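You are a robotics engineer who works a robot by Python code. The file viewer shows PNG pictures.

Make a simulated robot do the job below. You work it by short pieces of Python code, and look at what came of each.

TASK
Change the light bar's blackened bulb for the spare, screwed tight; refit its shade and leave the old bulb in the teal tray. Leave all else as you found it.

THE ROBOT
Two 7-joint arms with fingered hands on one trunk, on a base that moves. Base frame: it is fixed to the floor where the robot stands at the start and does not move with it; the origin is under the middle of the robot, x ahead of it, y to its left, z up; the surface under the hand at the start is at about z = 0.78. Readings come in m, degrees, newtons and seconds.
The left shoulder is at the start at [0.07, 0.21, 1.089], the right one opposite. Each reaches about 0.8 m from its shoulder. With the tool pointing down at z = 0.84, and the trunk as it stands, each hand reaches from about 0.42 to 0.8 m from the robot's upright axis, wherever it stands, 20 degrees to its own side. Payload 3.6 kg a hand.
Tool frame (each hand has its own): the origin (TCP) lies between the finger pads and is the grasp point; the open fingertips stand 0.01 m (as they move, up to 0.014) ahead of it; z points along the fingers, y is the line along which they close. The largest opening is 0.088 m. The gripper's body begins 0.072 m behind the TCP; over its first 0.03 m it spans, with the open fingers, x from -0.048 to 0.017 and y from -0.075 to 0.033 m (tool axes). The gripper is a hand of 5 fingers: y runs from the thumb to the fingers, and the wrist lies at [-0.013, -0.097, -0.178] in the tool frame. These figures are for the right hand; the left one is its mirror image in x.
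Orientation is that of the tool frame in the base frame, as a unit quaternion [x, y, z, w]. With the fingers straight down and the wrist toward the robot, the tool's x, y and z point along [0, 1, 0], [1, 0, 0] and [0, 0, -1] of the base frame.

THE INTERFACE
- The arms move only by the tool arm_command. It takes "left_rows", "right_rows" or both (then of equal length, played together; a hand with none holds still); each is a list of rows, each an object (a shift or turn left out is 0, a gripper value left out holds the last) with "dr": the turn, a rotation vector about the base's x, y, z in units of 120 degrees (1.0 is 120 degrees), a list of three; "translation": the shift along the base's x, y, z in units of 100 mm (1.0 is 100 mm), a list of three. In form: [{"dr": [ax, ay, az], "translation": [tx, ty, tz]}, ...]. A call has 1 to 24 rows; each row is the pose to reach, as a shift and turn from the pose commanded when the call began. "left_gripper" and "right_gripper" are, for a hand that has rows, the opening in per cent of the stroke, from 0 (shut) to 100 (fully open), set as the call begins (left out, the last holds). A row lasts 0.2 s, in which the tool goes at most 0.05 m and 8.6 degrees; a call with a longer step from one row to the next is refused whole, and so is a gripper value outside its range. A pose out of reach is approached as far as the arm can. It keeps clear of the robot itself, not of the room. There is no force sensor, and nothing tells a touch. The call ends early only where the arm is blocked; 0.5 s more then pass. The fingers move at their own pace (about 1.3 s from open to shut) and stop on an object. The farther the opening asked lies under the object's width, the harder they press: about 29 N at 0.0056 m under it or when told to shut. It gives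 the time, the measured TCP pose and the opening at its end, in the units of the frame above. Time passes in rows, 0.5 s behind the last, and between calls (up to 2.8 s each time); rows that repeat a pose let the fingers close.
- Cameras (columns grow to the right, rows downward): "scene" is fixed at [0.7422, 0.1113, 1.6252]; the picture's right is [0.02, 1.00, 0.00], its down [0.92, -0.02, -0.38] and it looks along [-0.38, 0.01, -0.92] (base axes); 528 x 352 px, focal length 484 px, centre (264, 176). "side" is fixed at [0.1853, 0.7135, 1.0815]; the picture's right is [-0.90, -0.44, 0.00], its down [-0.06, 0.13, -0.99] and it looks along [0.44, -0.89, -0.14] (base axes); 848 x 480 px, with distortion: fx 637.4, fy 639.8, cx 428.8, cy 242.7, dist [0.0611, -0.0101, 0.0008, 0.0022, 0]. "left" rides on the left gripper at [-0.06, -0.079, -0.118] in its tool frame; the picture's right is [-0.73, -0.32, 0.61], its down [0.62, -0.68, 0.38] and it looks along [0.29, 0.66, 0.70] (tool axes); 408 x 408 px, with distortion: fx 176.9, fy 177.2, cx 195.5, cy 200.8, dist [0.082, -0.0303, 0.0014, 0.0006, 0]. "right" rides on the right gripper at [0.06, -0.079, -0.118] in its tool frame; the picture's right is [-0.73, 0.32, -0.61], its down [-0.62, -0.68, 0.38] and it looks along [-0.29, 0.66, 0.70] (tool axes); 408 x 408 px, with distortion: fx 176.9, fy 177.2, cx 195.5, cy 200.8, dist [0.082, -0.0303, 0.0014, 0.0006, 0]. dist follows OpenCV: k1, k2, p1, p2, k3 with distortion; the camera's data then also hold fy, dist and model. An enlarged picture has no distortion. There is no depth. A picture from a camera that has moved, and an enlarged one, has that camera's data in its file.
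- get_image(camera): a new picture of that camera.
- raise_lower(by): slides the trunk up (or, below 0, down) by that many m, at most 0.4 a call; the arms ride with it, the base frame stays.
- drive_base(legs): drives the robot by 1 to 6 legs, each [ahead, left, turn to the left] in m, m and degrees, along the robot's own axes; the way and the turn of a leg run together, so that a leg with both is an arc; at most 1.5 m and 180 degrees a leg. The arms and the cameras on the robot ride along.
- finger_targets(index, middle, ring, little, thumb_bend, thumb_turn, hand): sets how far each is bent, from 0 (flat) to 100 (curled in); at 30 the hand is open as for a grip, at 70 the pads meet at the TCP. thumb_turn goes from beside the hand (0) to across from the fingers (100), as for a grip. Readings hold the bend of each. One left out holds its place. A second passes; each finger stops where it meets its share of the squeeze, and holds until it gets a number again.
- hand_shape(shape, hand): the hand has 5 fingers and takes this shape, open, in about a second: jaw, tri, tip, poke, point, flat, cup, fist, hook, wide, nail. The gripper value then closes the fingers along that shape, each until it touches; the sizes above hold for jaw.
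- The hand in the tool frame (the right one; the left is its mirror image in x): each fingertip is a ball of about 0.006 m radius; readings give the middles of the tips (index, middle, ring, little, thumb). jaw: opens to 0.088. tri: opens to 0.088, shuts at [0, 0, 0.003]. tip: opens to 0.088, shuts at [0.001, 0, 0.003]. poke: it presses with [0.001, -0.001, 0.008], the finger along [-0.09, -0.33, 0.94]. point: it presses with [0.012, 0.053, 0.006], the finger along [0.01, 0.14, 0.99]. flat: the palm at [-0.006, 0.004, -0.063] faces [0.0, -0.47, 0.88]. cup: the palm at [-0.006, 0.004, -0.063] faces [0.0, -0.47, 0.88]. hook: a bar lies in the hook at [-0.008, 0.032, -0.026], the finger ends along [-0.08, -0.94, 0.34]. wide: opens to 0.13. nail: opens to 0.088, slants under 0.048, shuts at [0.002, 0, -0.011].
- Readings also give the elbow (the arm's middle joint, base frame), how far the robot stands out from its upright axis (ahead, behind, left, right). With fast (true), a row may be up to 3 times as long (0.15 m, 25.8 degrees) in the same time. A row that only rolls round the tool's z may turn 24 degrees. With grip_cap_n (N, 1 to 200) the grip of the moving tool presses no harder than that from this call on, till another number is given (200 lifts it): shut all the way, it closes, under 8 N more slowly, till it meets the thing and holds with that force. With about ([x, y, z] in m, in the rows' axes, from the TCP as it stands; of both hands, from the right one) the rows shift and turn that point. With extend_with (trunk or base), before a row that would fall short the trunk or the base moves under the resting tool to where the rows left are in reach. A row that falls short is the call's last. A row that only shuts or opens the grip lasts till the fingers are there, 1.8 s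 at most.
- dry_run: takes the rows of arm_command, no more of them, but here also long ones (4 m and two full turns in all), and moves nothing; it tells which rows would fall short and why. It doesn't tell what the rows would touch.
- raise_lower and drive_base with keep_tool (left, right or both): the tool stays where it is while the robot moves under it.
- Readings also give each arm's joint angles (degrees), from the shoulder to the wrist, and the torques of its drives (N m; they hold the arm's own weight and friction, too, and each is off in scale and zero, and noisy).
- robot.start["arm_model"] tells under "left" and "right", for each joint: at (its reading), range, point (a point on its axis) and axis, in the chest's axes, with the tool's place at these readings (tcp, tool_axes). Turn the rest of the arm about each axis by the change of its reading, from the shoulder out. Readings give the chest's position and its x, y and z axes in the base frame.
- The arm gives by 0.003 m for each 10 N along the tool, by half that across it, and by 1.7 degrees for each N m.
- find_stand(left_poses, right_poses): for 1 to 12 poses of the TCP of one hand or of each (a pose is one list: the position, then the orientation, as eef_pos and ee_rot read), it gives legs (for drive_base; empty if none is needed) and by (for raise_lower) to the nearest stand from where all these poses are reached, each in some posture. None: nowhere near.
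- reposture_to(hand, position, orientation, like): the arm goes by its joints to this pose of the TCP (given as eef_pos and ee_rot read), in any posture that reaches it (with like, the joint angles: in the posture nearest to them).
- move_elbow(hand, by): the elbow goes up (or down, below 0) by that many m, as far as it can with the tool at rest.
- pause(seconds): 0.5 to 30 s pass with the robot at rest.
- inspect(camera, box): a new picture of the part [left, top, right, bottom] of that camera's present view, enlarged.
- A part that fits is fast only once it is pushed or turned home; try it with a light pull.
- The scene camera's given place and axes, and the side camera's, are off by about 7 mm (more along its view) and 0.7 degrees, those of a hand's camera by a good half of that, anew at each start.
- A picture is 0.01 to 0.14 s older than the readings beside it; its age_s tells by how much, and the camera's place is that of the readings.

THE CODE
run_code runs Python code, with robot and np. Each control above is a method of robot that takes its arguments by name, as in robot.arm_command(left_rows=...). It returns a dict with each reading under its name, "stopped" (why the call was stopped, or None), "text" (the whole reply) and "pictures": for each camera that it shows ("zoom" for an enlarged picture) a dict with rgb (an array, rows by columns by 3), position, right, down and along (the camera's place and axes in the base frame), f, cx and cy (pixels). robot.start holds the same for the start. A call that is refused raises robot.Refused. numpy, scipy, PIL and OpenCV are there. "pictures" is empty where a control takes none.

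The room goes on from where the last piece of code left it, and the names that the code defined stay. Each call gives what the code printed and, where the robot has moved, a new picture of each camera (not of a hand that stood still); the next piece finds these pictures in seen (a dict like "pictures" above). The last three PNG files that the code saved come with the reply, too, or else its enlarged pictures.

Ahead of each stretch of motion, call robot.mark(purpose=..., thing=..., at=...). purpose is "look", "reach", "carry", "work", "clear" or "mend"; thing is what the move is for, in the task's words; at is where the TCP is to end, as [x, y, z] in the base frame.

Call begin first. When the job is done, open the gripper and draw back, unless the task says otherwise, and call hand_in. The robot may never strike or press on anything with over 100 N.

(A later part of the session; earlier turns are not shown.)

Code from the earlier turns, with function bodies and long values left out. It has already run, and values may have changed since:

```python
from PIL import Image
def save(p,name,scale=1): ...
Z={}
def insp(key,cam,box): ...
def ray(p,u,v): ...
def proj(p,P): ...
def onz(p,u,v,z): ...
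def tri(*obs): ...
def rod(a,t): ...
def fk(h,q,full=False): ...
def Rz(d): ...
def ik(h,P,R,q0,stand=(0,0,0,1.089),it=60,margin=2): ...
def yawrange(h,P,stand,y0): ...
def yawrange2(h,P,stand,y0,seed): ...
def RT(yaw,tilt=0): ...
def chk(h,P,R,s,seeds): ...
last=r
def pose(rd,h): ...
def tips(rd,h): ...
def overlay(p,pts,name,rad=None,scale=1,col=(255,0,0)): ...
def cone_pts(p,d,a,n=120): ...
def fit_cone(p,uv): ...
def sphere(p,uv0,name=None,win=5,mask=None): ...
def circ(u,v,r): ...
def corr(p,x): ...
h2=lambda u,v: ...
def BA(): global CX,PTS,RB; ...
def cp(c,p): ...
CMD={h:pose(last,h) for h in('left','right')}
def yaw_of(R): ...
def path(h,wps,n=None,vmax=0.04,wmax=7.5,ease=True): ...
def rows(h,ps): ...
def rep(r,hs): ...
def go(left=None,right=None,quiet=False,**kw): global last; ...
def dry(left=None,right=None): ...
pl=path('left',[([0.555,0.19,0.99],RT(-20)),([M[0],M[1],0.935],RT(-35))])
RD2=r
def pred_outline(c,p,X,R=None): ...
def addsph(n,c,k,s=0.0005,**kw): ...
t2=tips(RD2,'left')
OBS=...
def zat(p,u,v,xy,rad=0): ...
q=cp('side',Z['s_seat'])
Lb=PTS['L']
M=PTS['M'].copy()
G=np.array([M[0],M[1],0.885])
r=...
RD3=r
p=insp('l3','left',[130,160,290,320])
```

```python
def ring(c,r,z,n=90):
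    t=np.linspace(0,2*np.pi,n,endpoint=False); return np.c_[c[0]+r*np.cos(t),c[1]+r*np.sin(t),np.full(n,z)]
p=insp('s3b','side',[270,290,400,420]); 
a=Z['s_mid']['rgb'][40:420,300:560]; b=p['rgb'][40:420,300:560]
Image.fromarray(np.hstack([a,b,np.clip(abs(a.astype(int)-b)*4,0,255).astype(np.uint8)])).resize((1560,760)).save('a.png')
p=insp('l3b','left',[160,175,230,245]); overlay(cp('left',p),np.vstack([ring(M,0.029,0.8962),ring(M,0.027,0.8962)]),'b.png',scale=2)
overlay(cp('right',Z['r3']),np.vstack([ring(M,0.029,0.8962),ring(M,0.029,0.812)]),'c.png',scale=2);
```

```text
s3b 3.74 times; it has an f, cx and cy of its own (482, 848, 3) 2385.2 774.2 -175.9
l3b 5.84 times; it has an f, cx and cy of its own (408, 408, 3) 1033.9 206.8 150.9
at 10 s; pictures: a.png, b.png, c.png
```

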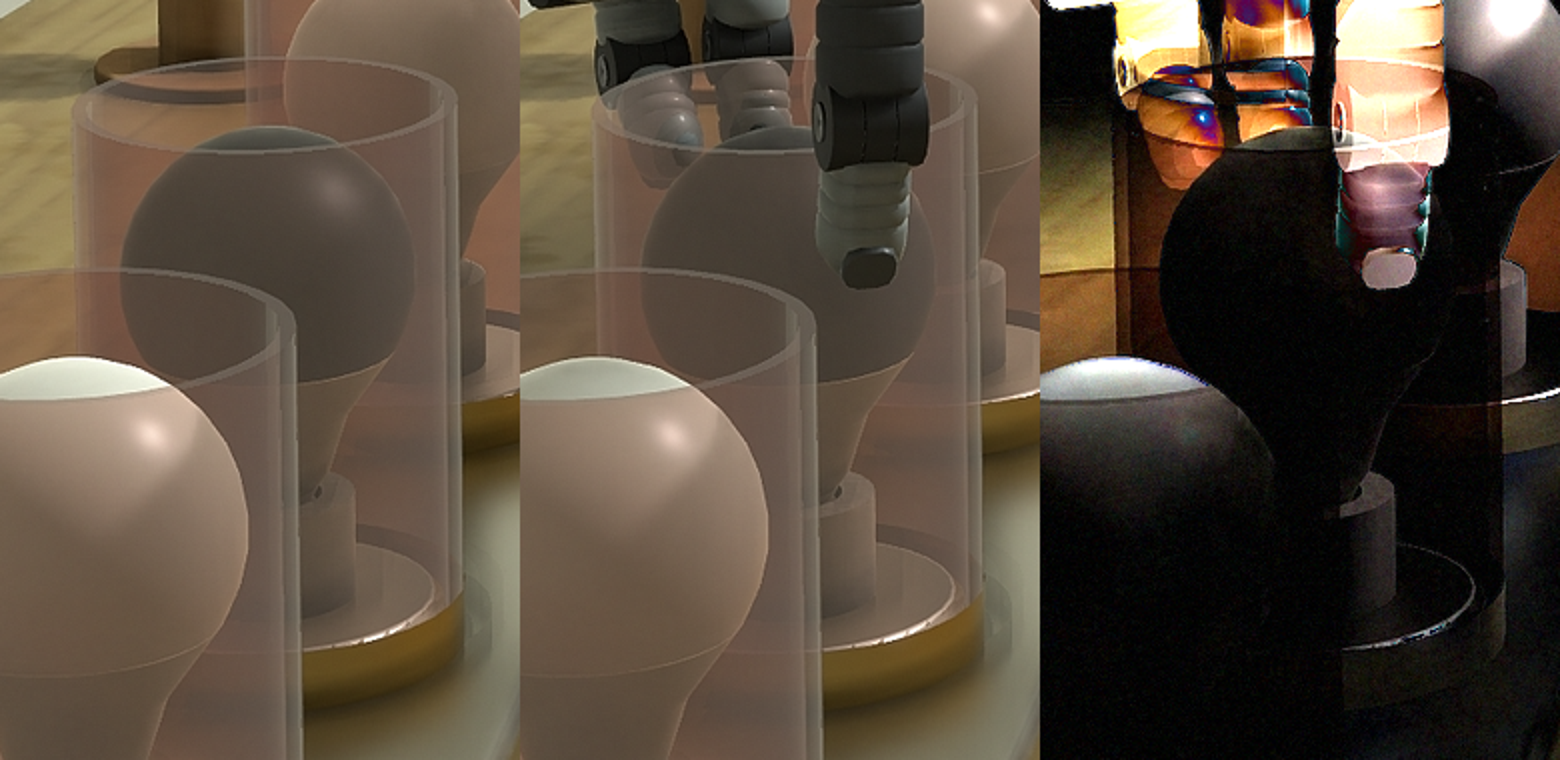

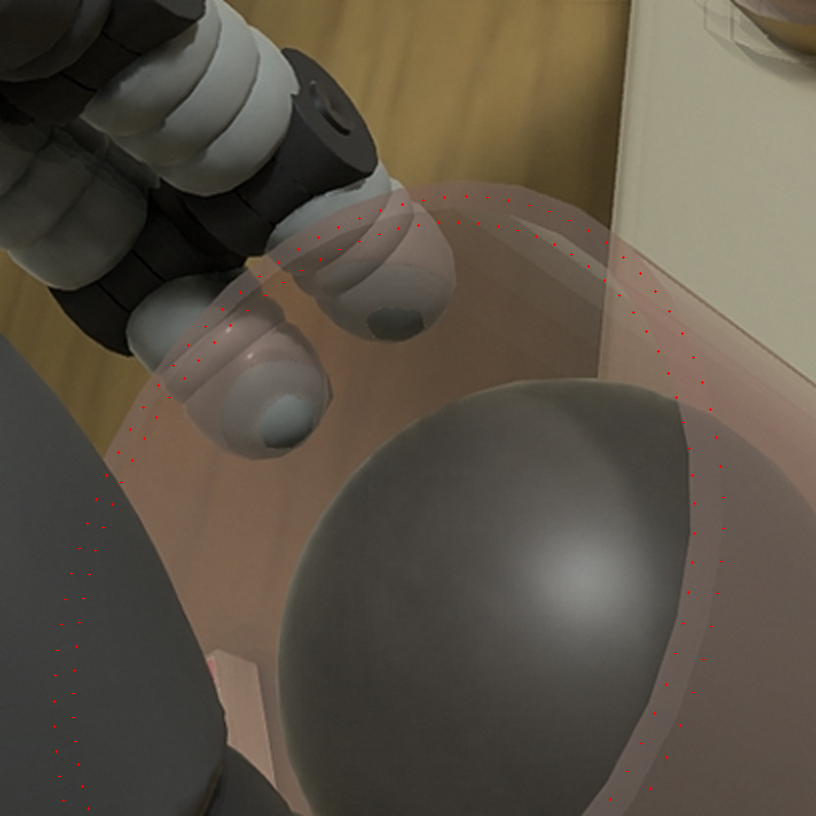

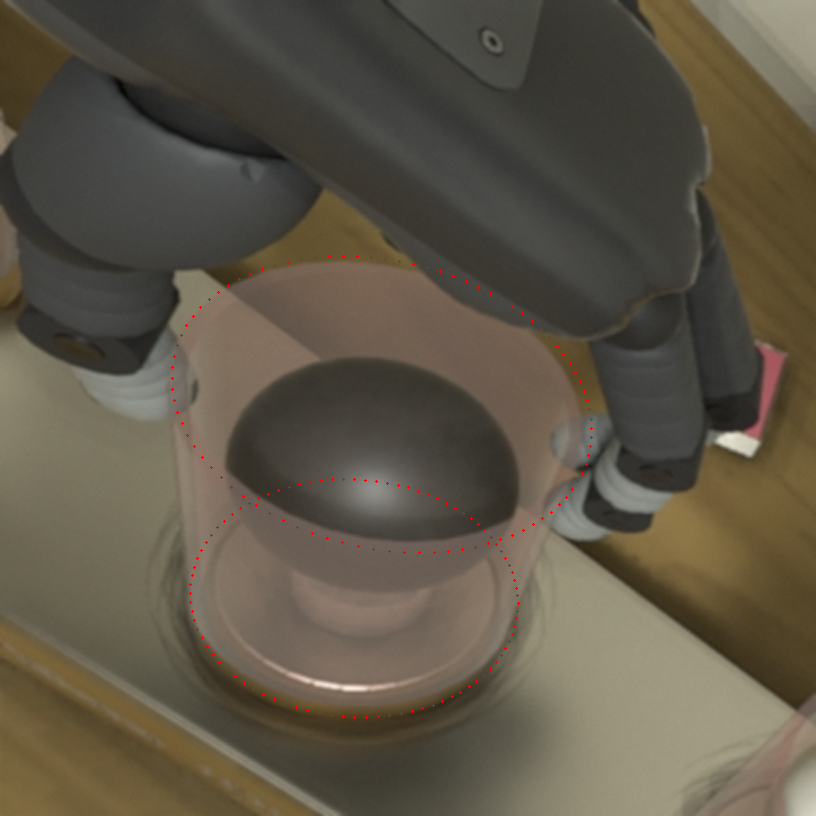

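```python
GL=(CMD['left'][0].copy(),CMD['left'][1].copy()); GLm=pose(last,'left')
robot.mark(purpose='work',thing="the blackened bulb's shade",at=[M[0],M[1],0.975])
r=go(left=[(GL[0]+[0,0,z],GL[1]) for z in(0.002,0.004,0.007)])
print(r['left_fingertips'],r['right_eef_pos'],r['chest position'])
p=insp('s4','side',[270,290,400,420]); p=insp('r4','right',[0,100,120,230]); p=insp('l4','left',[130,160,290,320])
```

```text
left t 11.1 P [0.5923 0.1326 0.8932] yaw -35.4 err mm [2.7 0.7 1.2] deg [ 0.1 -0.1 -0.4] w 0.0498
   q [96.7, 31.6, -102.0, 94.8, 90.9, -44.1, 6.5] tau [9.74, 0.2, 6.06, -0.05, -0.01, 0.34, -0.05] bend [50.0, 50.0, 100.0, 100.0, 45.0, 99.0]
[[-0.0082, 0.0279, 0.0032], [0.0063, 0.0272, 0.0038], [0.0212, -0.0046, -0.0547], [0.031, -0.0057, -0.0588], [-0.0001, -0.0352, 0.0017]] [0.6128, -0.0004, 0.9922] [0.0933, -0.0902, 1.0879]
s4 3.74 times; it has an f, cx and cy of its own (482, 848, 3) 2385.2 774.2 -175.9
r4 3.23 times; it has an f, cx and cy of its own (408, 408, 3) 571.0 622.3 315.5
l4 2.60 times; it has an f, cx and cy of its own (408, 408, 3) 459.8 167.9 106.9
at 11 s; pictures: scene, left, side, 043_zoom.png, 044_zoom.png, 045_zoom.png
```

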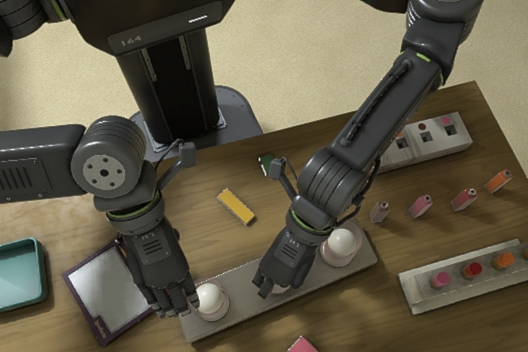

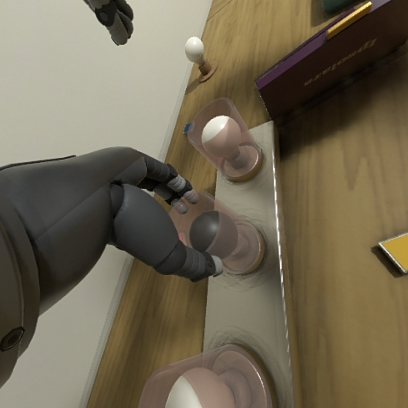

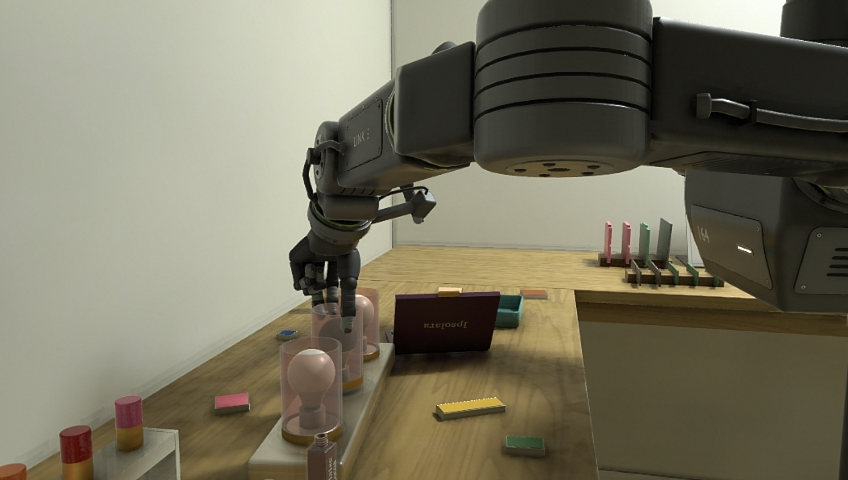

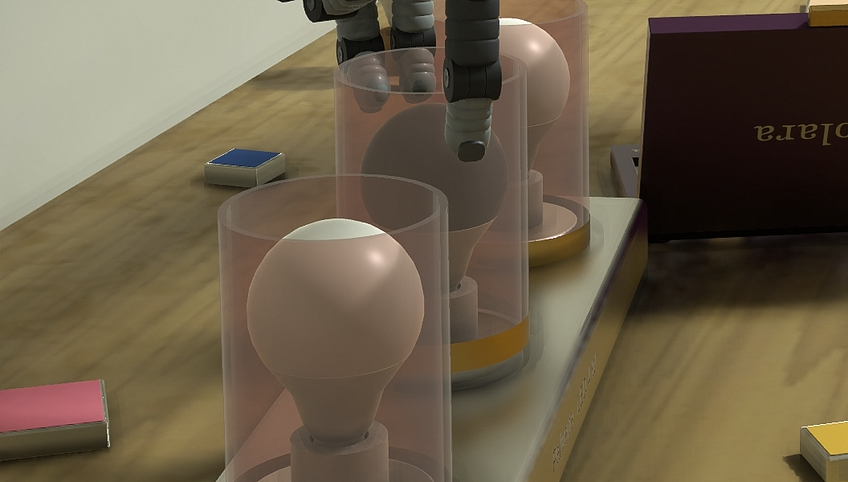

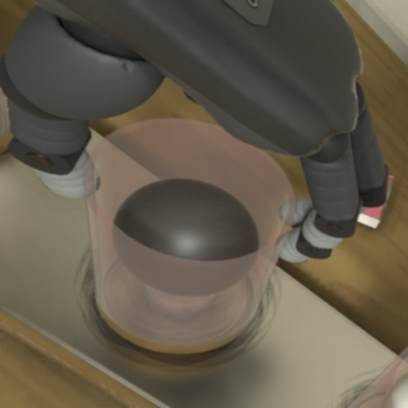

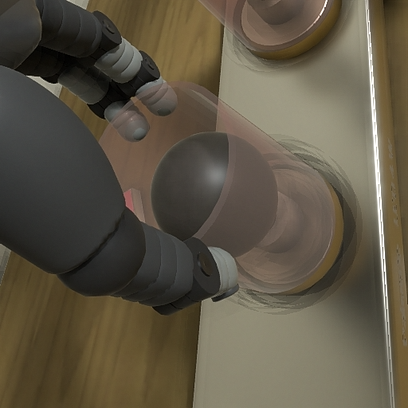

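```python
r=robot.hand_shape(shape='tri',hand='right'); last=r
CMD['right']=pose(r,'right')
up=[(np.array([GL[0][0]-0.0005,GL[0][1],z]),GL[1]) for z in(0.903,0.922,0.944,0.966,0.984)]
keep=CMD['left']; CMD['left']=up[-1]
HOLD=np.array([0.52,0.37,0.995])
side=path('left',[(up[-1][0]+[-0.008,0.03,0.009],GL[1]),(HOLD,GL[1])]); CMD['left']=keep
pl=up+side
pr=[CMD['right']]*7+path('right',[([0.595,0.10,0.955],RT(-22)),([M[0],M[1],0.915],RT(-35))])
print(len(pl),len(pr))
n=max(len(pl),len(pr)); pl+= [pl[-1]]*(n-len(pl)); pr+=[pr[-1]]*(n-len(pr))
d=dry(left=pl,right=pr)
if 'every row is in reach' in d['text']:
    robot.mark(purpose='carry',thing="the shade, held aside",at=HOLD.tolist())
    r=go(left=pl,right=pr); RD5=r
    print(r['left_fingertips'],r['right_fingertips'])
    p=insp('s5','side',[270,270,420,410]); overlay(cp('side',p),tips(r,'right'),'a.png',0.006)
    p=insp('r5','right',[100,170,240,310]); overlay(cp('right',p),M,'b.png',RB,scale=2)
    u,v=proj(cp('left',seen['left']) if False else cp('left',r['pictures']['left']),M)[0]
    p=insp('l5','left',[int(u-45),int(v-50),int(u+45),int(v+40)]); overlay(cp('left',p),np.vstack([tips(r,'right'),M]),'c.png',0.006,scale=2)
```

```text
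13 17
every row is in reach
left fingertips at the last pose, as now bent (base frame): [[0.539, 0.348, 0.993], [0.548, 0.36, 0.993], [0.529, 0.391, 1.051], [0.535, 0.399, 1.055], [0.493, 0.391, 0.994]]
right fingertips at the last pose, as now bent (base frame): [[0.631, 0.109, 0.913], [0.624, 0.097, 0.912], [0.57, 0.118, 0.956], [0.563, 0.111, 0.962], [0.546, 0.16, 0.914]]
left t 17.0 P [0.5233 0.3716 0.9955] yaw -35.4 err mm [3.3 1.6 0.5] deg [-0.  -0.2 -0.4] w 0.049
   q [101.6, 56.1, -91.5, 81.5, 115.3, -67.5, -34.4] tau [8.46, -1.53, 6.04, -0.52, 0.25, 0.27, 0.01] bend [50.0, 50.0, 100.0, 100.0, 46.0, 99.0]
right t 17.0 P [0.5878 0.1313 0.9149] yaw -34.7 err mm [-1.8 -0.6 -0.1] deg [-0.3  0.1  0.3] w 0.0864
   q [120.5, -11.3, -132.0, 75.3, -74.2, 81.0, -50.9] tau [13.71, 3.43, 2.97, -4.28, -0.43, 0.37, -0.04] bend [31.0, 30.0, 95.0, 96.0, 30.0, 97.0]
[[-0.0079, 0.028, 0.0037], [0.0085, 0.0281, 0.0029], [0.0203, -0.0041, -0.0555], [0.0305, -0.0049, -0.0598], [-0.0014, -0.0348, 0.0021]] [[0.0068, 0.0493, 0.0016], [-0.007, 0.0496, 0.0033], [-0.0203, -0.0059, -0.0456], [-0.0308, -0.0069, -0.0524], [-0.0002, -0.05, 0.0008]]
s5 3.47 times; it has an f, cx and cy of its own (482, 848, 3) 2212.4 714.1 -94.1
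r5 2.96 times; it has an f, cx and cy of its own (408, 408, 3) 524.3 277.1 92.4
Traceback (most recent call last):
  File "code21", line 19, in <module>
    u,v=proj(cp('left',seen['left']) if False else cp('left',r['pictures']['left']),M)[0]
                                                             ~~~~~~~~~~~~~^^^^^^^^
KeyError: 'left'
at 17 s; pictures: scene, right, left, side, a.png, b.png
```

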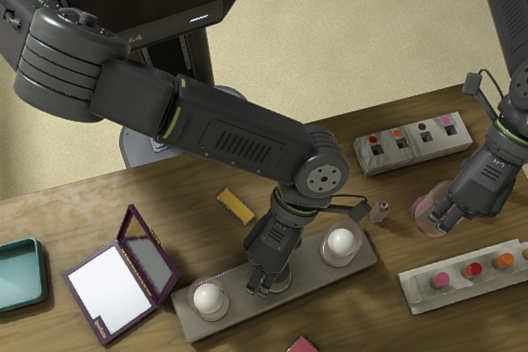

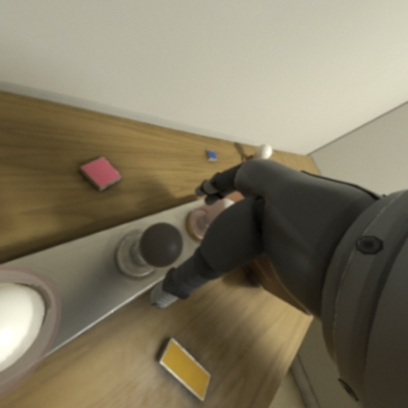

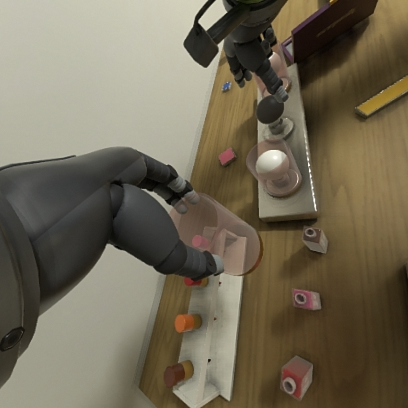

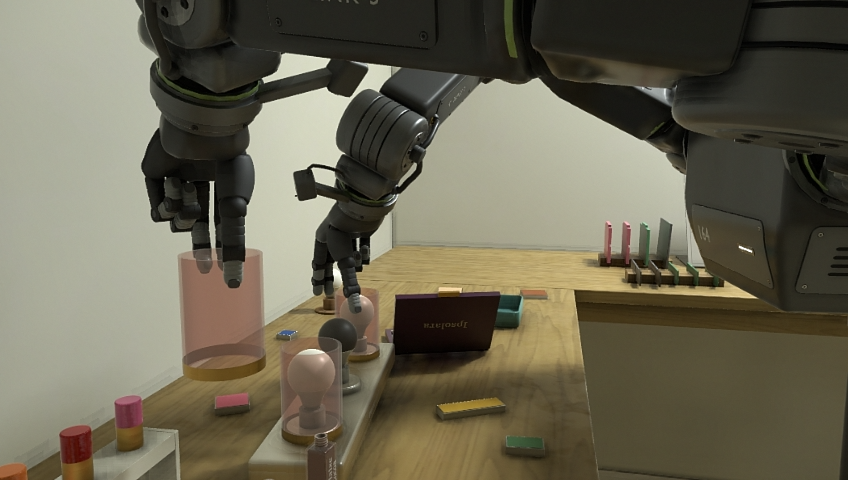

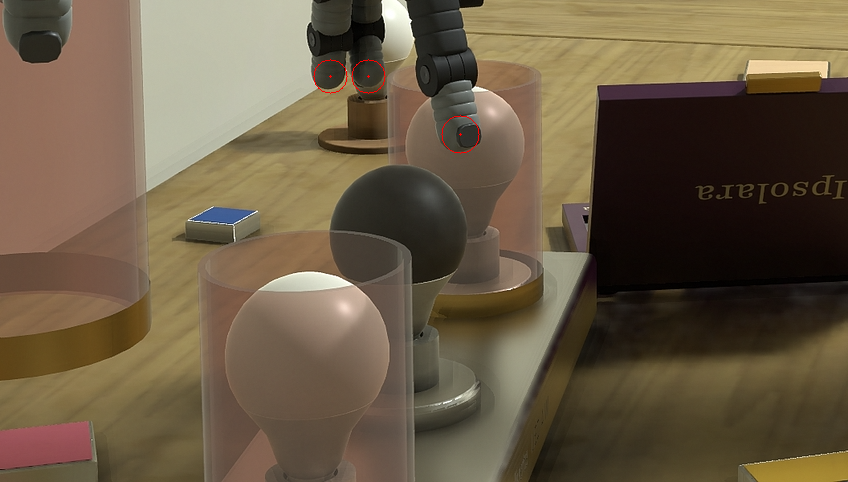

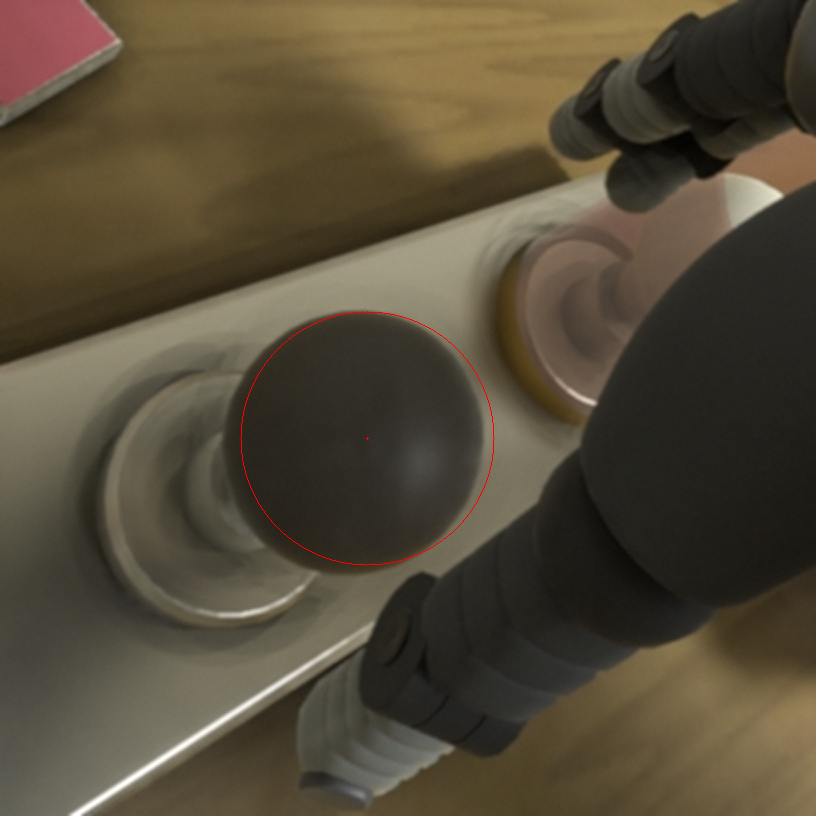

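```python
addsph('M','right','r5',name='b.png',win=9)
insp('l5','left',[236,72,304,140]); addsph('M','left','l5',name='c.png',win=9)
addsph('M','side','s5',mask=lambda u,v:v<260)
t5=tips(RD5,'right')
OBS+=[('side',Z['s5'],t5[0],(329,72),0.001,None),('side',Z['s5'],t5[4],(457,133),0.001,None)]
BA()
save(Z['l5'],'c.png',2)
print(RD5['text'])
```

```text
sphere [177.4 219.1] dist for R=22.5: 0.1946 inl 108 / 118
l5 6.18 times; it has an f, cx and cy of its own (408, 408, 3) 1093.6 -242.1 770.9
sphere [202.3 225.1] dist for R=22.5: 0.3805 inl 77 / 95
sphere [397.3 233.3] dist for R=22.5: 0.7570 inl 64 / 75
cost 23.54078344915152 n 179 max 3.2750137585886265 R 0.02232318391133574
scene [-0.0028  0.0001 -0.0123] [ 0.1982  0.048  -0.3481]
side [ 0.0007  0.001  -0.0016] [-0.1233 -0.197  -0.1643]
left [0.0008 0.0072 0.0008] [-0.2171  0.1233  0.2402]
right [ 0.0022  0.0016 -0.0003] [ 0.0587 -0.1528 -0.4158]
M [0.5893 0.1325 0.8692] [0.0005 0.0006 0.0006]
L [0.5459 0.2395 0.8694] [0.0006 0.0005 0.0006]
R [0.6326 0.0254 0.8694] [0.0007 0.0008 0.0006]
S [ 0.8696 -0.2503  0.8386] [0.0027 0.0029 0.0017]
dp [0.2923 0.4685 0.815 ] [0.0014 0.0015 0.0031]
do [0.319  0.3715 0.815 ] [0.0011 0.001  0.0031]
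bc [0.3391 0.5112 0.8164] [0.0012 0.0018 0.0033]
bt [0.4771 0.3189 0.8548] [0.0007 0.0007 0.0009]
clock: 17.0
left_eef_pos: [0.5233, 0.3716, 0.9955]
left_ee_rot: [0.889, 0.459, 0.001, 0.001]
left_width: 0.049
left_shape: tri
left_bend: [50.0, 50.0, 100.0, 100.0, 46.0, 99.0]
left_fingertips: [[-0.0079, 0.028, 0.0037], [0.0085, 0.0281, 0.0029], [0.0203, -0.0041, -0.0555], [0.0305, -0.0049, -0.0598], [-0.0014, -0.0348, 0.0021]]
left_joint angles: [101.6, 56.1, -91.5, 81.5, 115.3, -67.5, -34.4]
left_joint torques: [8.46, -1.53, 6.04, -0.52, 0.25, 0.27, 0.01]
left_elbow: [0.1608, 0.4234, 1.1286]
right_eef_pos: [0.5878, 0.1313, 0.9149]
right_ee_rot: [0.886, 0.464, -0.002, 0.002]
right_width: 0.0864
right_shape: tri
right_bend: [31.0, 30.0, 95.0, 96.0, 30.0, 97.0]
right_fingertips: [[0.0068, 0.0493, 0.0016], [-0.007, 0.0496, 0.0033], [-0.0203, -0.0059, -0.0456], [-0.0308, -0.0069, -0.0524], [-0.0002, -0.05, 0.0008]]
right_joint angles: [120.5, -11.3, -132.0, 75.3, -74.2, 81.0, -50.9]
right_joint torques: [13.71, 3.43, 2.97, -4.28, -0.43, 0.37, -0.04]
right_elbow: [0.4488, -0.0882, 1.2226]
left joints allow a turn about the tool's z of: [30.0, -130.0]
right joints allow a turn about the tool's z of: [10.0, -110.0]
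trunk travel left (down, up): [-0.625, 0.315]
robot x, y, heading: [0.0885, -0.0922, 22.4]
stands out: [0.633, 0.267, 0.513, 0.271]
chest position: [0.0918, -0.0892, 1.0882]
chest axes: [[0.9253, 0.3793, -0.0033], [-0.3793, 0.9253, -0.0017], [0.0024, 0.0028, 1.0]]
at 17 s; pictures: b.png, c.png
```

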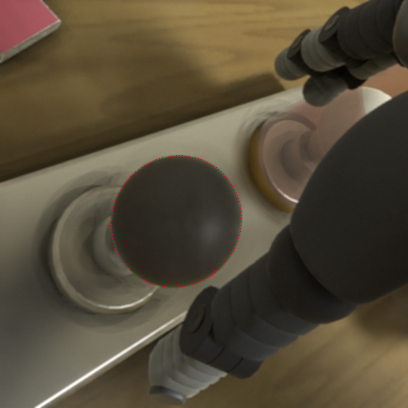

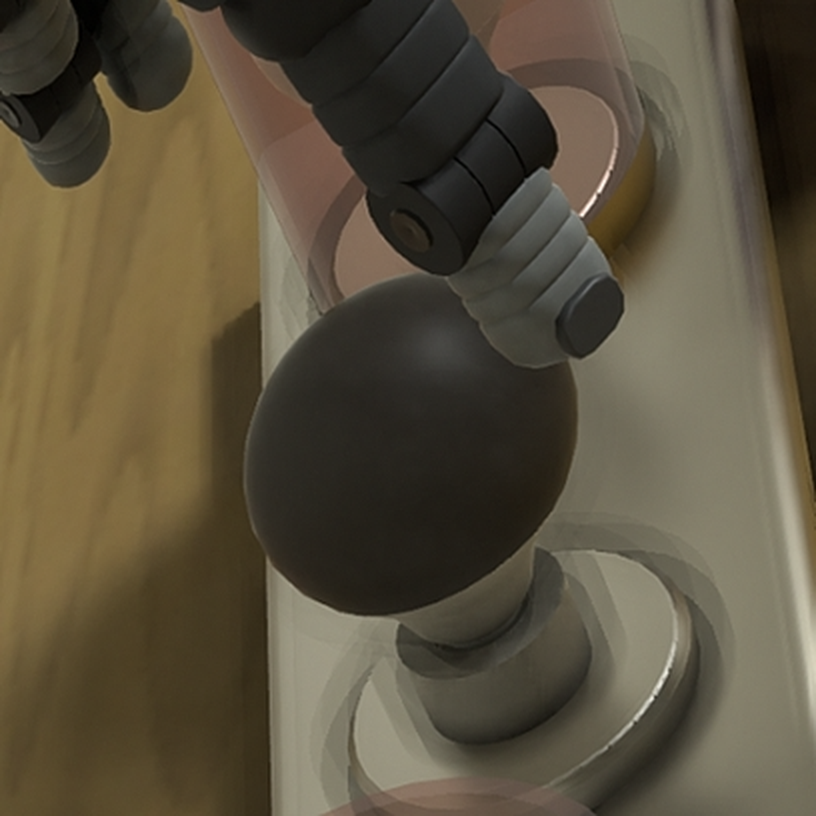

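```python
M=PTS['M'].copy()
OFF=np.array([-0.0012,-0.0005,0.0])
robot.mark(purpose='reach',thing="the blackened bulb",at=[M[0],M[1],0.871])
G=np.array([M[0],M[1],0.871])
r=go(right=path('right',[(G-OFF,RT(-35))],n=4),right_gripper=70)
print(r['right_fingertips']); RD6a=r
if np.linalg.norm(pose(r,'right')[0]-G)<0.003 and not r['stopped']:
    r=go(right=[CMD['right']],right_gripper=0,grip_cap_n=14)
    print(r['right_fingertips'])
RD6=r
SB=[300,290,380,400]
def views(tag):
    a=insp('s'+tag,'side',SB); b=insp('l'+tag,'left',[236,72,304,140]); c=insp('r'+tag,'right',[130,185,240,295])
    Image.fromarray(np.hstack([a['rgb'][:,224:624],np.pad(b['rgb'],((37,37),(0,0),(0,0))),np.pad(c['rgb'],((37,37),(0,0),(0,0)))])).resize((1824,723),Image.LANCZOS).save('v.png')
views('6')
```

```text
right t 18.3 P [0.5888 0.1335 0.8723] yaw -34.7 err mm [-1.7  0.5  1.3] deg [-0.3  0.1  0.3] w 0.062
   q [113.8, -11.4, -131.7, 74.2, -79.8, 80.5, -47.5] tau [13.86, 3.03, 3.04, -3.56, -0.48, 0.34, -0.03] bend [42.0, 42.0, 95.0, 96.0, 42.0, 99.0]
[[0.0076, 0.0361, 0.0032], [-0.0066, 0.0363, 0.0026], [-0.0211, -0.0062, -0.0469], [-0.0308, -0.0069, -0.0524], [-0.0003, -0.0365, 0.0029]]
right t 20.4 P [0.5892 0.132  0.8714] yaw -34.7 err mm [-1.3 -1.   0.4] deg [-0.4  0.2  0.3] w 0.0356
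   q [113.7, -11.5, -131.8, 74.2, -79.9, 80.5, -47.4] tau [15.11, 1.81, 4.08, -4.26, -0.52, 0.14, -0.02] bend [54.0, 54.0, 99.0, 100.0, 55.0, 100.0]
[[0.0079, 0.023, 0.0023], [-0.0071, 0.0242, 0.0028], [-0.0212, -0.0054, -0.0515], [-0.0296, -0.0064, -0.0562], [0.0001, -0.0262, 0.0018]]
s6 4.42 times; it has an f, cx and cy of its own (482, 848, 3) 2816.1 815.5 -207.6
l6 6.18 times; it has an f, cx and cy of its own (408, 408, 3) 1093.6 -242.1 770.9
r6 3.74 times; it has an f, cx and cy of its own (408, 408, 3) 662.0 242.4 61.3
at 20 s; pictures: scene, right, side, v.png
```

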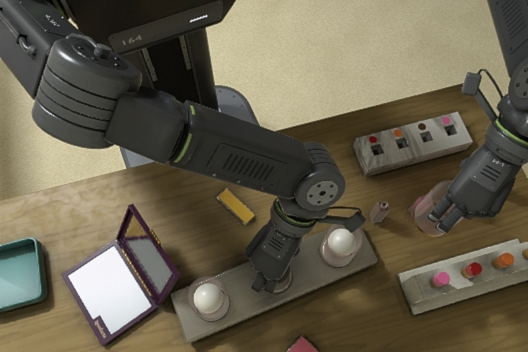

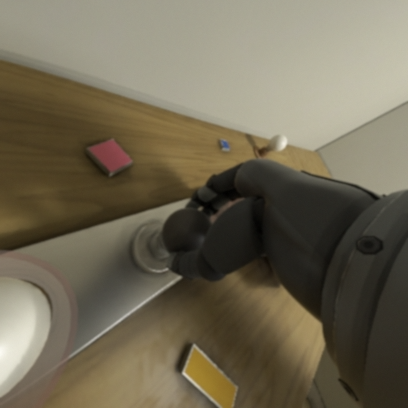

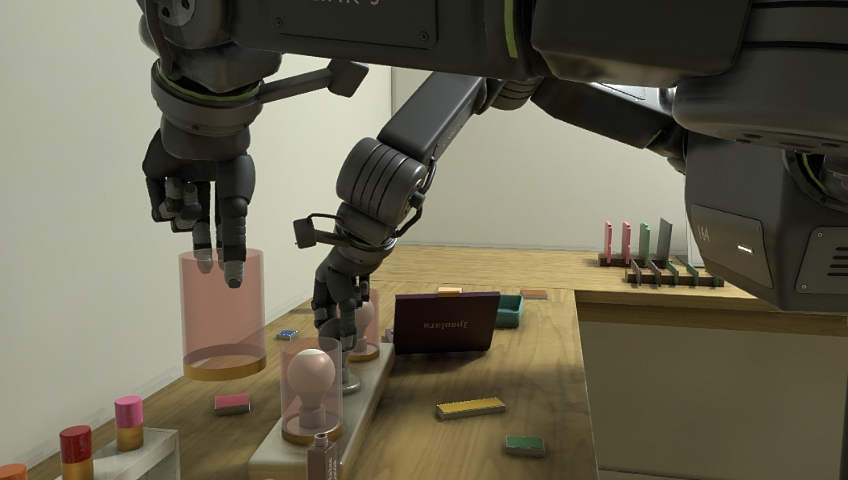

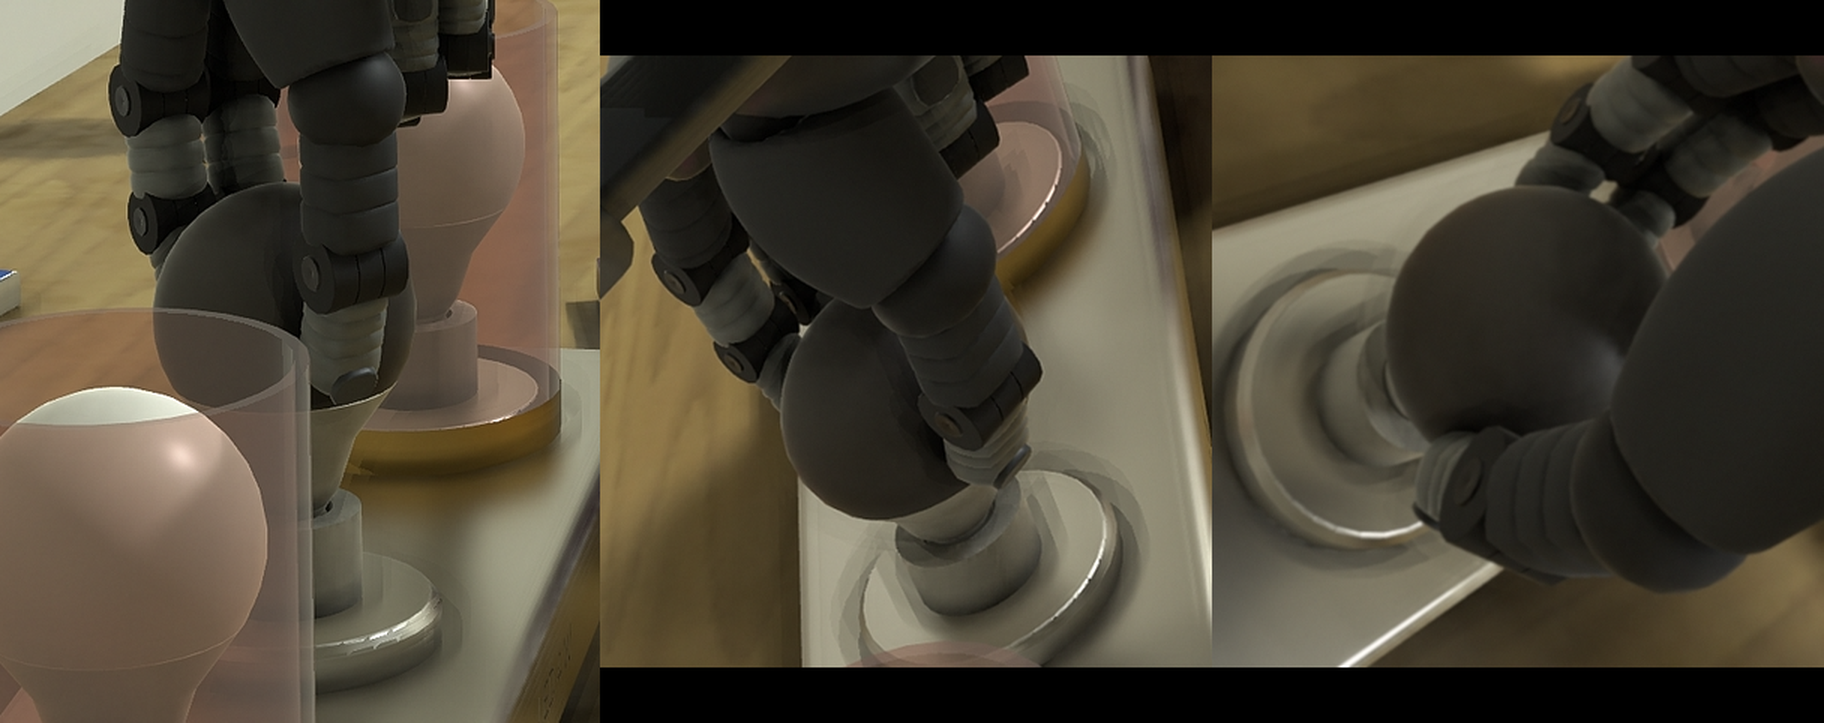

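```python
robot.mark(purpose='work',thing="unscrew the blackened bulb",at=[M[0],M[1],0.872])
C=CMD['right'][0].copy()
d=dry(right=[(C,RT(y)) for y in np.linspace(-25,75,11)])
r=go(right=[(C,RT(y)) for y in(-32,-28,-24)])
print(r['right_fingertips'])
views('7')
p=insp('sc7','scene',[160,200,390,352])
Image.fromarray(np.vstack([p['rgb'],np.clip(abs(p['rgb'].astype(int)-Z['sc_bar']['rgb'])*3,0,255).astype(np.uint8)])).save('d.png')
```

```text
every row is in reach
right fingertips at the last pose, as now bent (base frame): [[0.587, 0.158, 0.868], [0.601, 0.154, 0.868], [0.607, 0.121, 0.923], [0.615, 0.118, 0.927], [0.581, 0.108, 0.869]]
right t 21.6 P [0.589  0.1317 0.8709] yaw -24.5 err mm [-1.5 -1.3 -0.1] deg [-0.4 -0.1 -0.5] w 0.0351
   q [113.2, -6.9, -128.1, 80.7, -88.8, 78.5, -51.1] tau [14.69, 1.67, 5.26, -3.23, -0.71, -0.37, -0.21] bend [54.0, 55.0, 100.0, 100.0, 55.0, 98.0]
[[0.0079, 0.023, 0.0023], [-0.0075, 0.024, 0.0027], [-0.0205, -0.0038, -0.0551], [-0.0316, -0.0059, -0.0588], [0.0048, -0.026, 0.0022]]
s7 4.42 times; it has an f, cx and cy of its own (482, 848, 3) 2816.1 815.5 -207.6
l7 6.18 times; it has an f, cx and cy of its own (408, 408, 3) 1093.6 -242.1 770.9
r7 3.74 times; it has an f, cx and cy of its own (408, 408, 3) 662.0 242.4 61.3
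sc7 2.30 times; it has an f, cx and cy of its own (352, 528, 3) 1110.1 238.7 -52.0
at 22 s; pictures: scene, right, side, v.png, d.png
```

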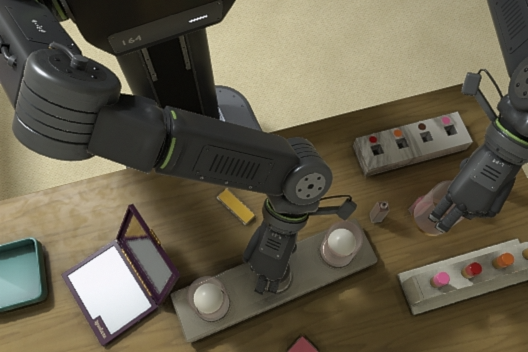

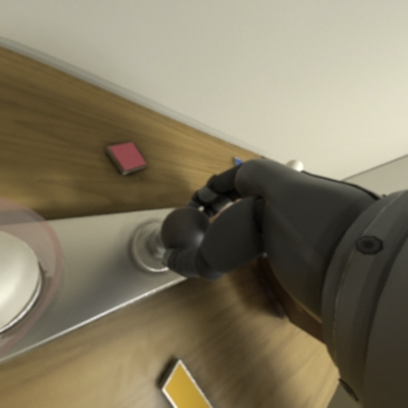

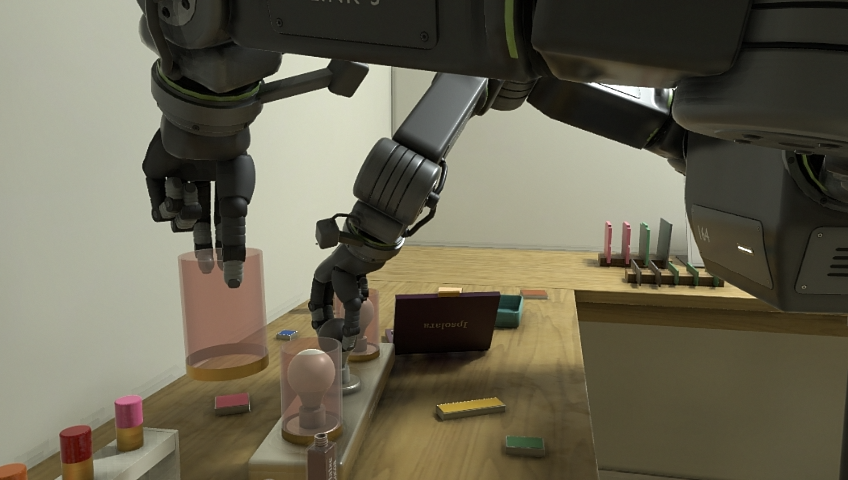

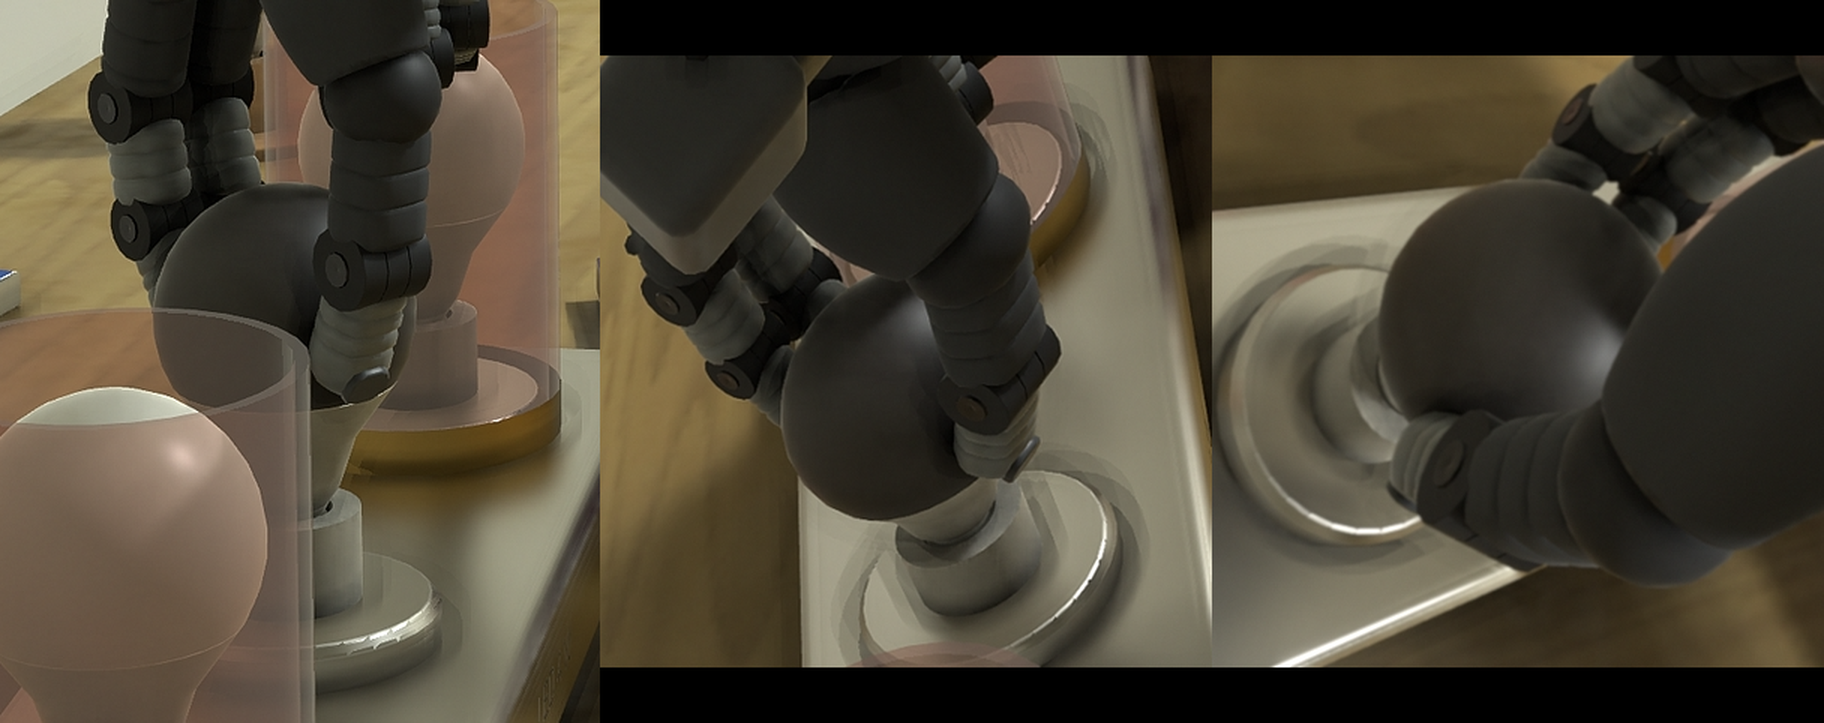

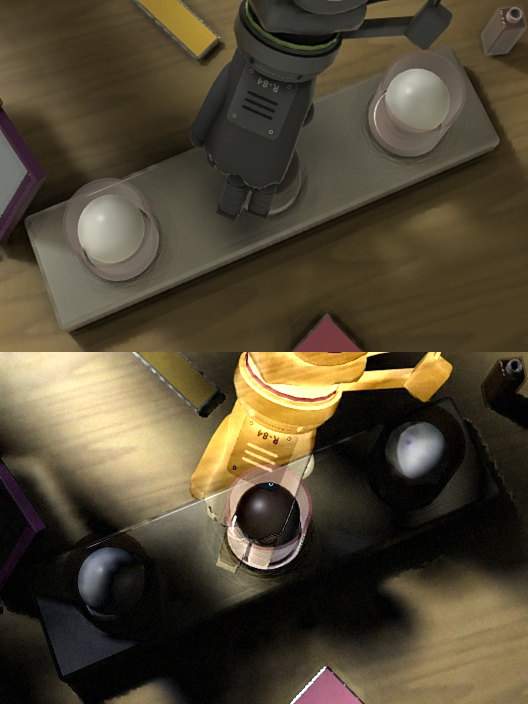

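```python
def stroke(y0,y1,dz=0,step=14,first=6):
    n=int(np.ceil(abs(y1-y0)/step))+1
    v=np.ones(n); v[0]=0.5; v[-1]=0.5; f=np.cumsum(v)/v.sum(); P=CMD['right'][0].copy()
    return [(P+[0,0,dz*k],RT(y0+(y1-y0)*k)) for k in f]
p=insp('sh7','side',[165,235,285,390]); 
r=go(right=[(C,RT(y)) for y in(-21,-16,-9,0,10)],grip_cap_n=20)
print(r['right_fingertips'])
views('8')
```

```text
sh7 3.14 times; it has an f, cx and cy of its own (482, 848, 3) 1999.3 1059.1 24.2
right t 23.2 P [0.5887 0.1344 0.87  ] yaw 10.0 err mm [-1.8  1.4 -1. ] deg [-0.2 -0.1 -0. ] w 0.0326
   q [111.8, 5.7, -123.2, 95.1, -109.4, 65.7, -71.1] tau [13.71, 1.76, 5.16, -2.29, -0.04, 0.31, -0.09] bend [55.0, 54.0, 100.0, 100.0, 60.0, 100.0]
[[0.0078, 0.0227, 0.003], [-0.008, 0.0236, 0.0022], [-0.022, -0.0044, -0.0549], [-0.0316, -0.0059, -0.0588], [-0.0023, -0.0248, 0.0015]]
s8 4.42 times; it has an f, cx and cy of its own (482, 848, 3) 2816.1 815.5 -207.6
l8 6.18 times; it has an f, cx and cy of its own (408, 408, 3) 1093.6 -242.1 770.9
r8 3.74 times; it has an f, cx and cy of its own (408, 408, 3) 662.0 242.4 61.3
at 23 s; pictures: scene, right, side, v.png
```

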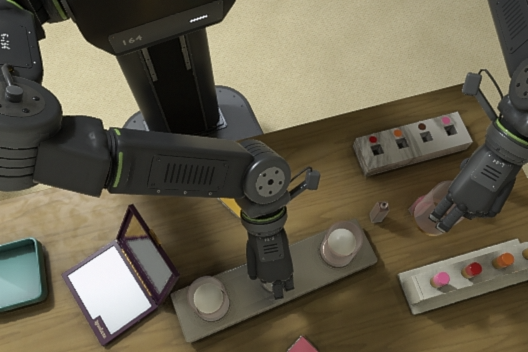

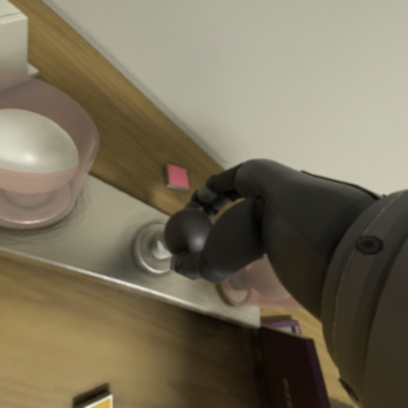

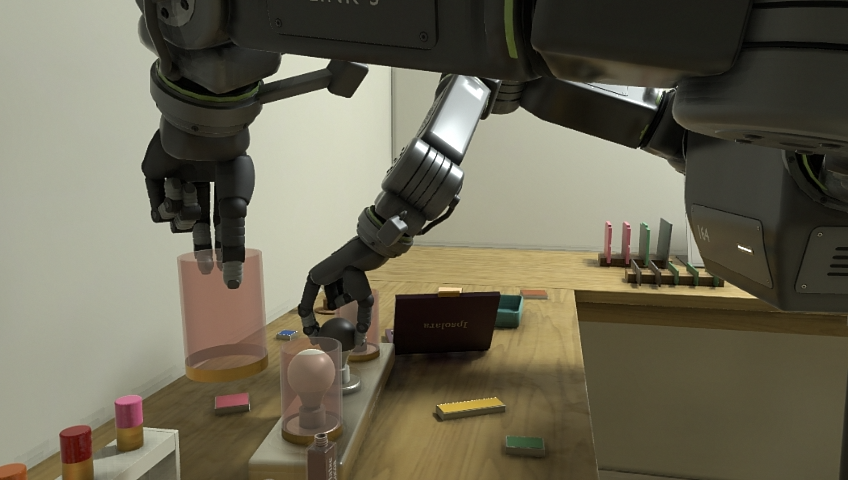

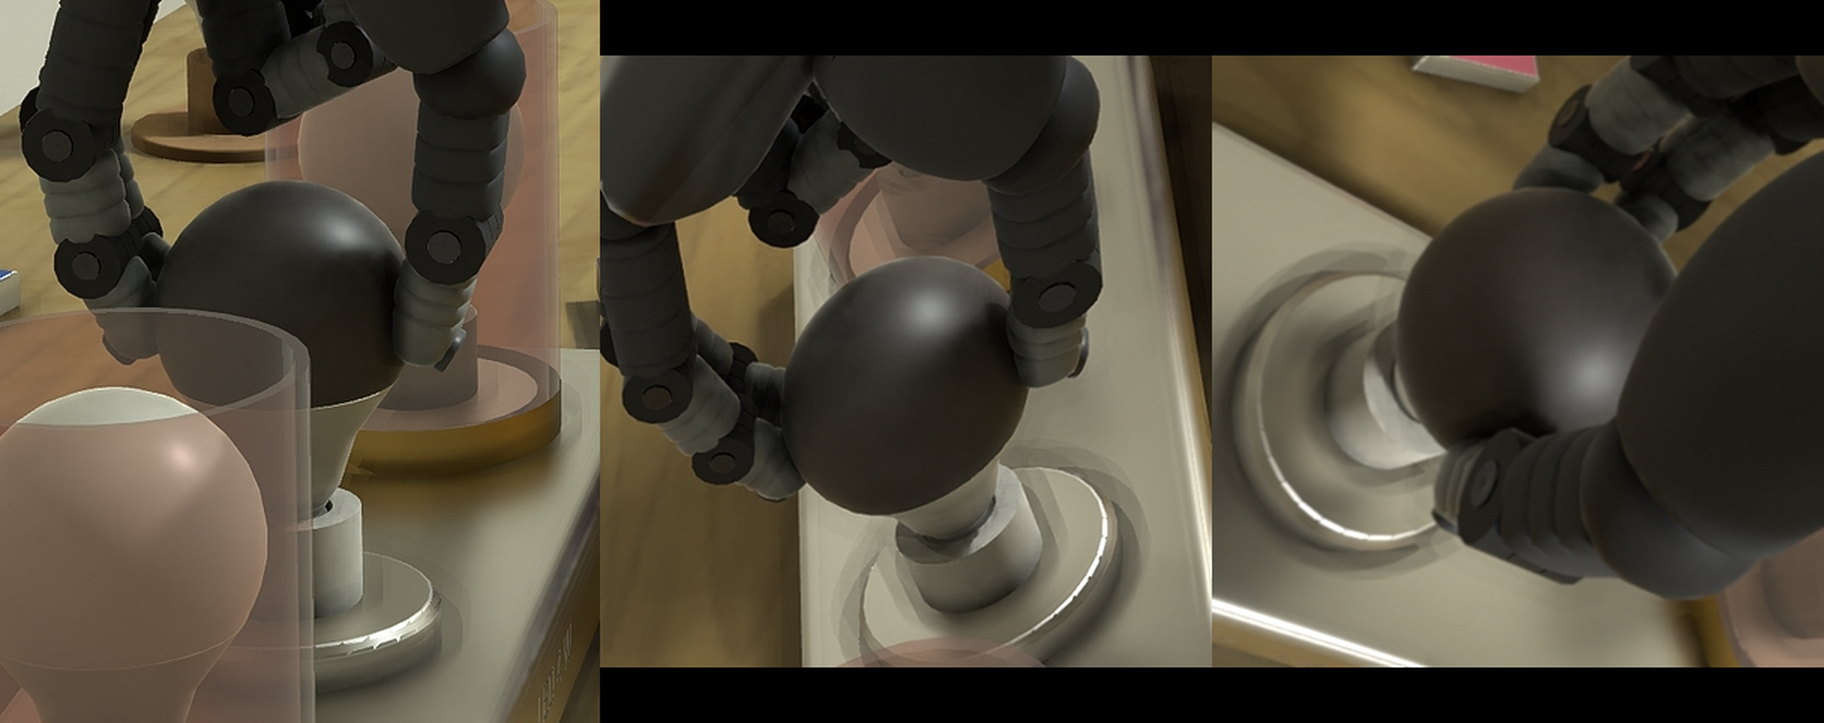

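```python
p=insp('sh8','side',[165,235,285,390])
Image.fromarray(np.hstack([Z['sh7']['rgb'][:,230:620],p['rgb'][:,230:620],np.clip(abs(p['rgb'].astype(int)-Z['sh7']['rgb'])*3,0,255).astype(np.uint8)[:,230:620]])).resize((1755,723)).save('a.png')
for rd in (RD3,RD5,RD6,last): print(rd['clock'],rd['left_fingertips'],rd['left_width'])
p=insp('l8b','left',[130,160,290,320]); Image.fromarray(np.hstack([Z['l4']['rgb'],p['rgb']])).resize((1632,816)).save('b.png')
```

```text
sh8 3.14 times; it has an f, cx and cy of its own (482, 848, 3) 1999.3 1059.1 24.2
9.8 [[-0.0069, 0.0293, 0.0026], [0.0063, 0.0272, 0.0038], [0.0211, -0.0059, -0.0491], [0.0301, -0.0074, -0.0539], [-0.0011, -0.0341, 0.002]] 0.0498
17.0 [[-0.0079, 0.028, 0.0037], [0.0085, 0.0281, 0.0029], [0.0203, -0.0041, -0.0555], [0.0305, -0.0049, -0.0598], [-0.0014, -0.0348, 0.0021]] 0.049
20.4 [[-0.0079, 0.028, 0.0037], [0.0085, 0.0281, 0.0029], [0.0203, -0.0041, -0.0555], [0.0305, -0.0049, -0.0598], [-0.0006, -0.0349, 0.0019]] 0.049
23.2 [[-0.0072, 0.0281, 0.0024], [0.0086, 0.0282, 0.0037], [0.0203, -0.0041, -0.0555], [0.0305, -0.0049, -0.0598], [0.0003, -0.0347, 0.0026]] 0.049
l8b 2.60 times; it has an f, cx and cy of its own (408, 408, 3) 459.8 167.9 106.9
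at 23 s; pictures: a.png, b.png
```

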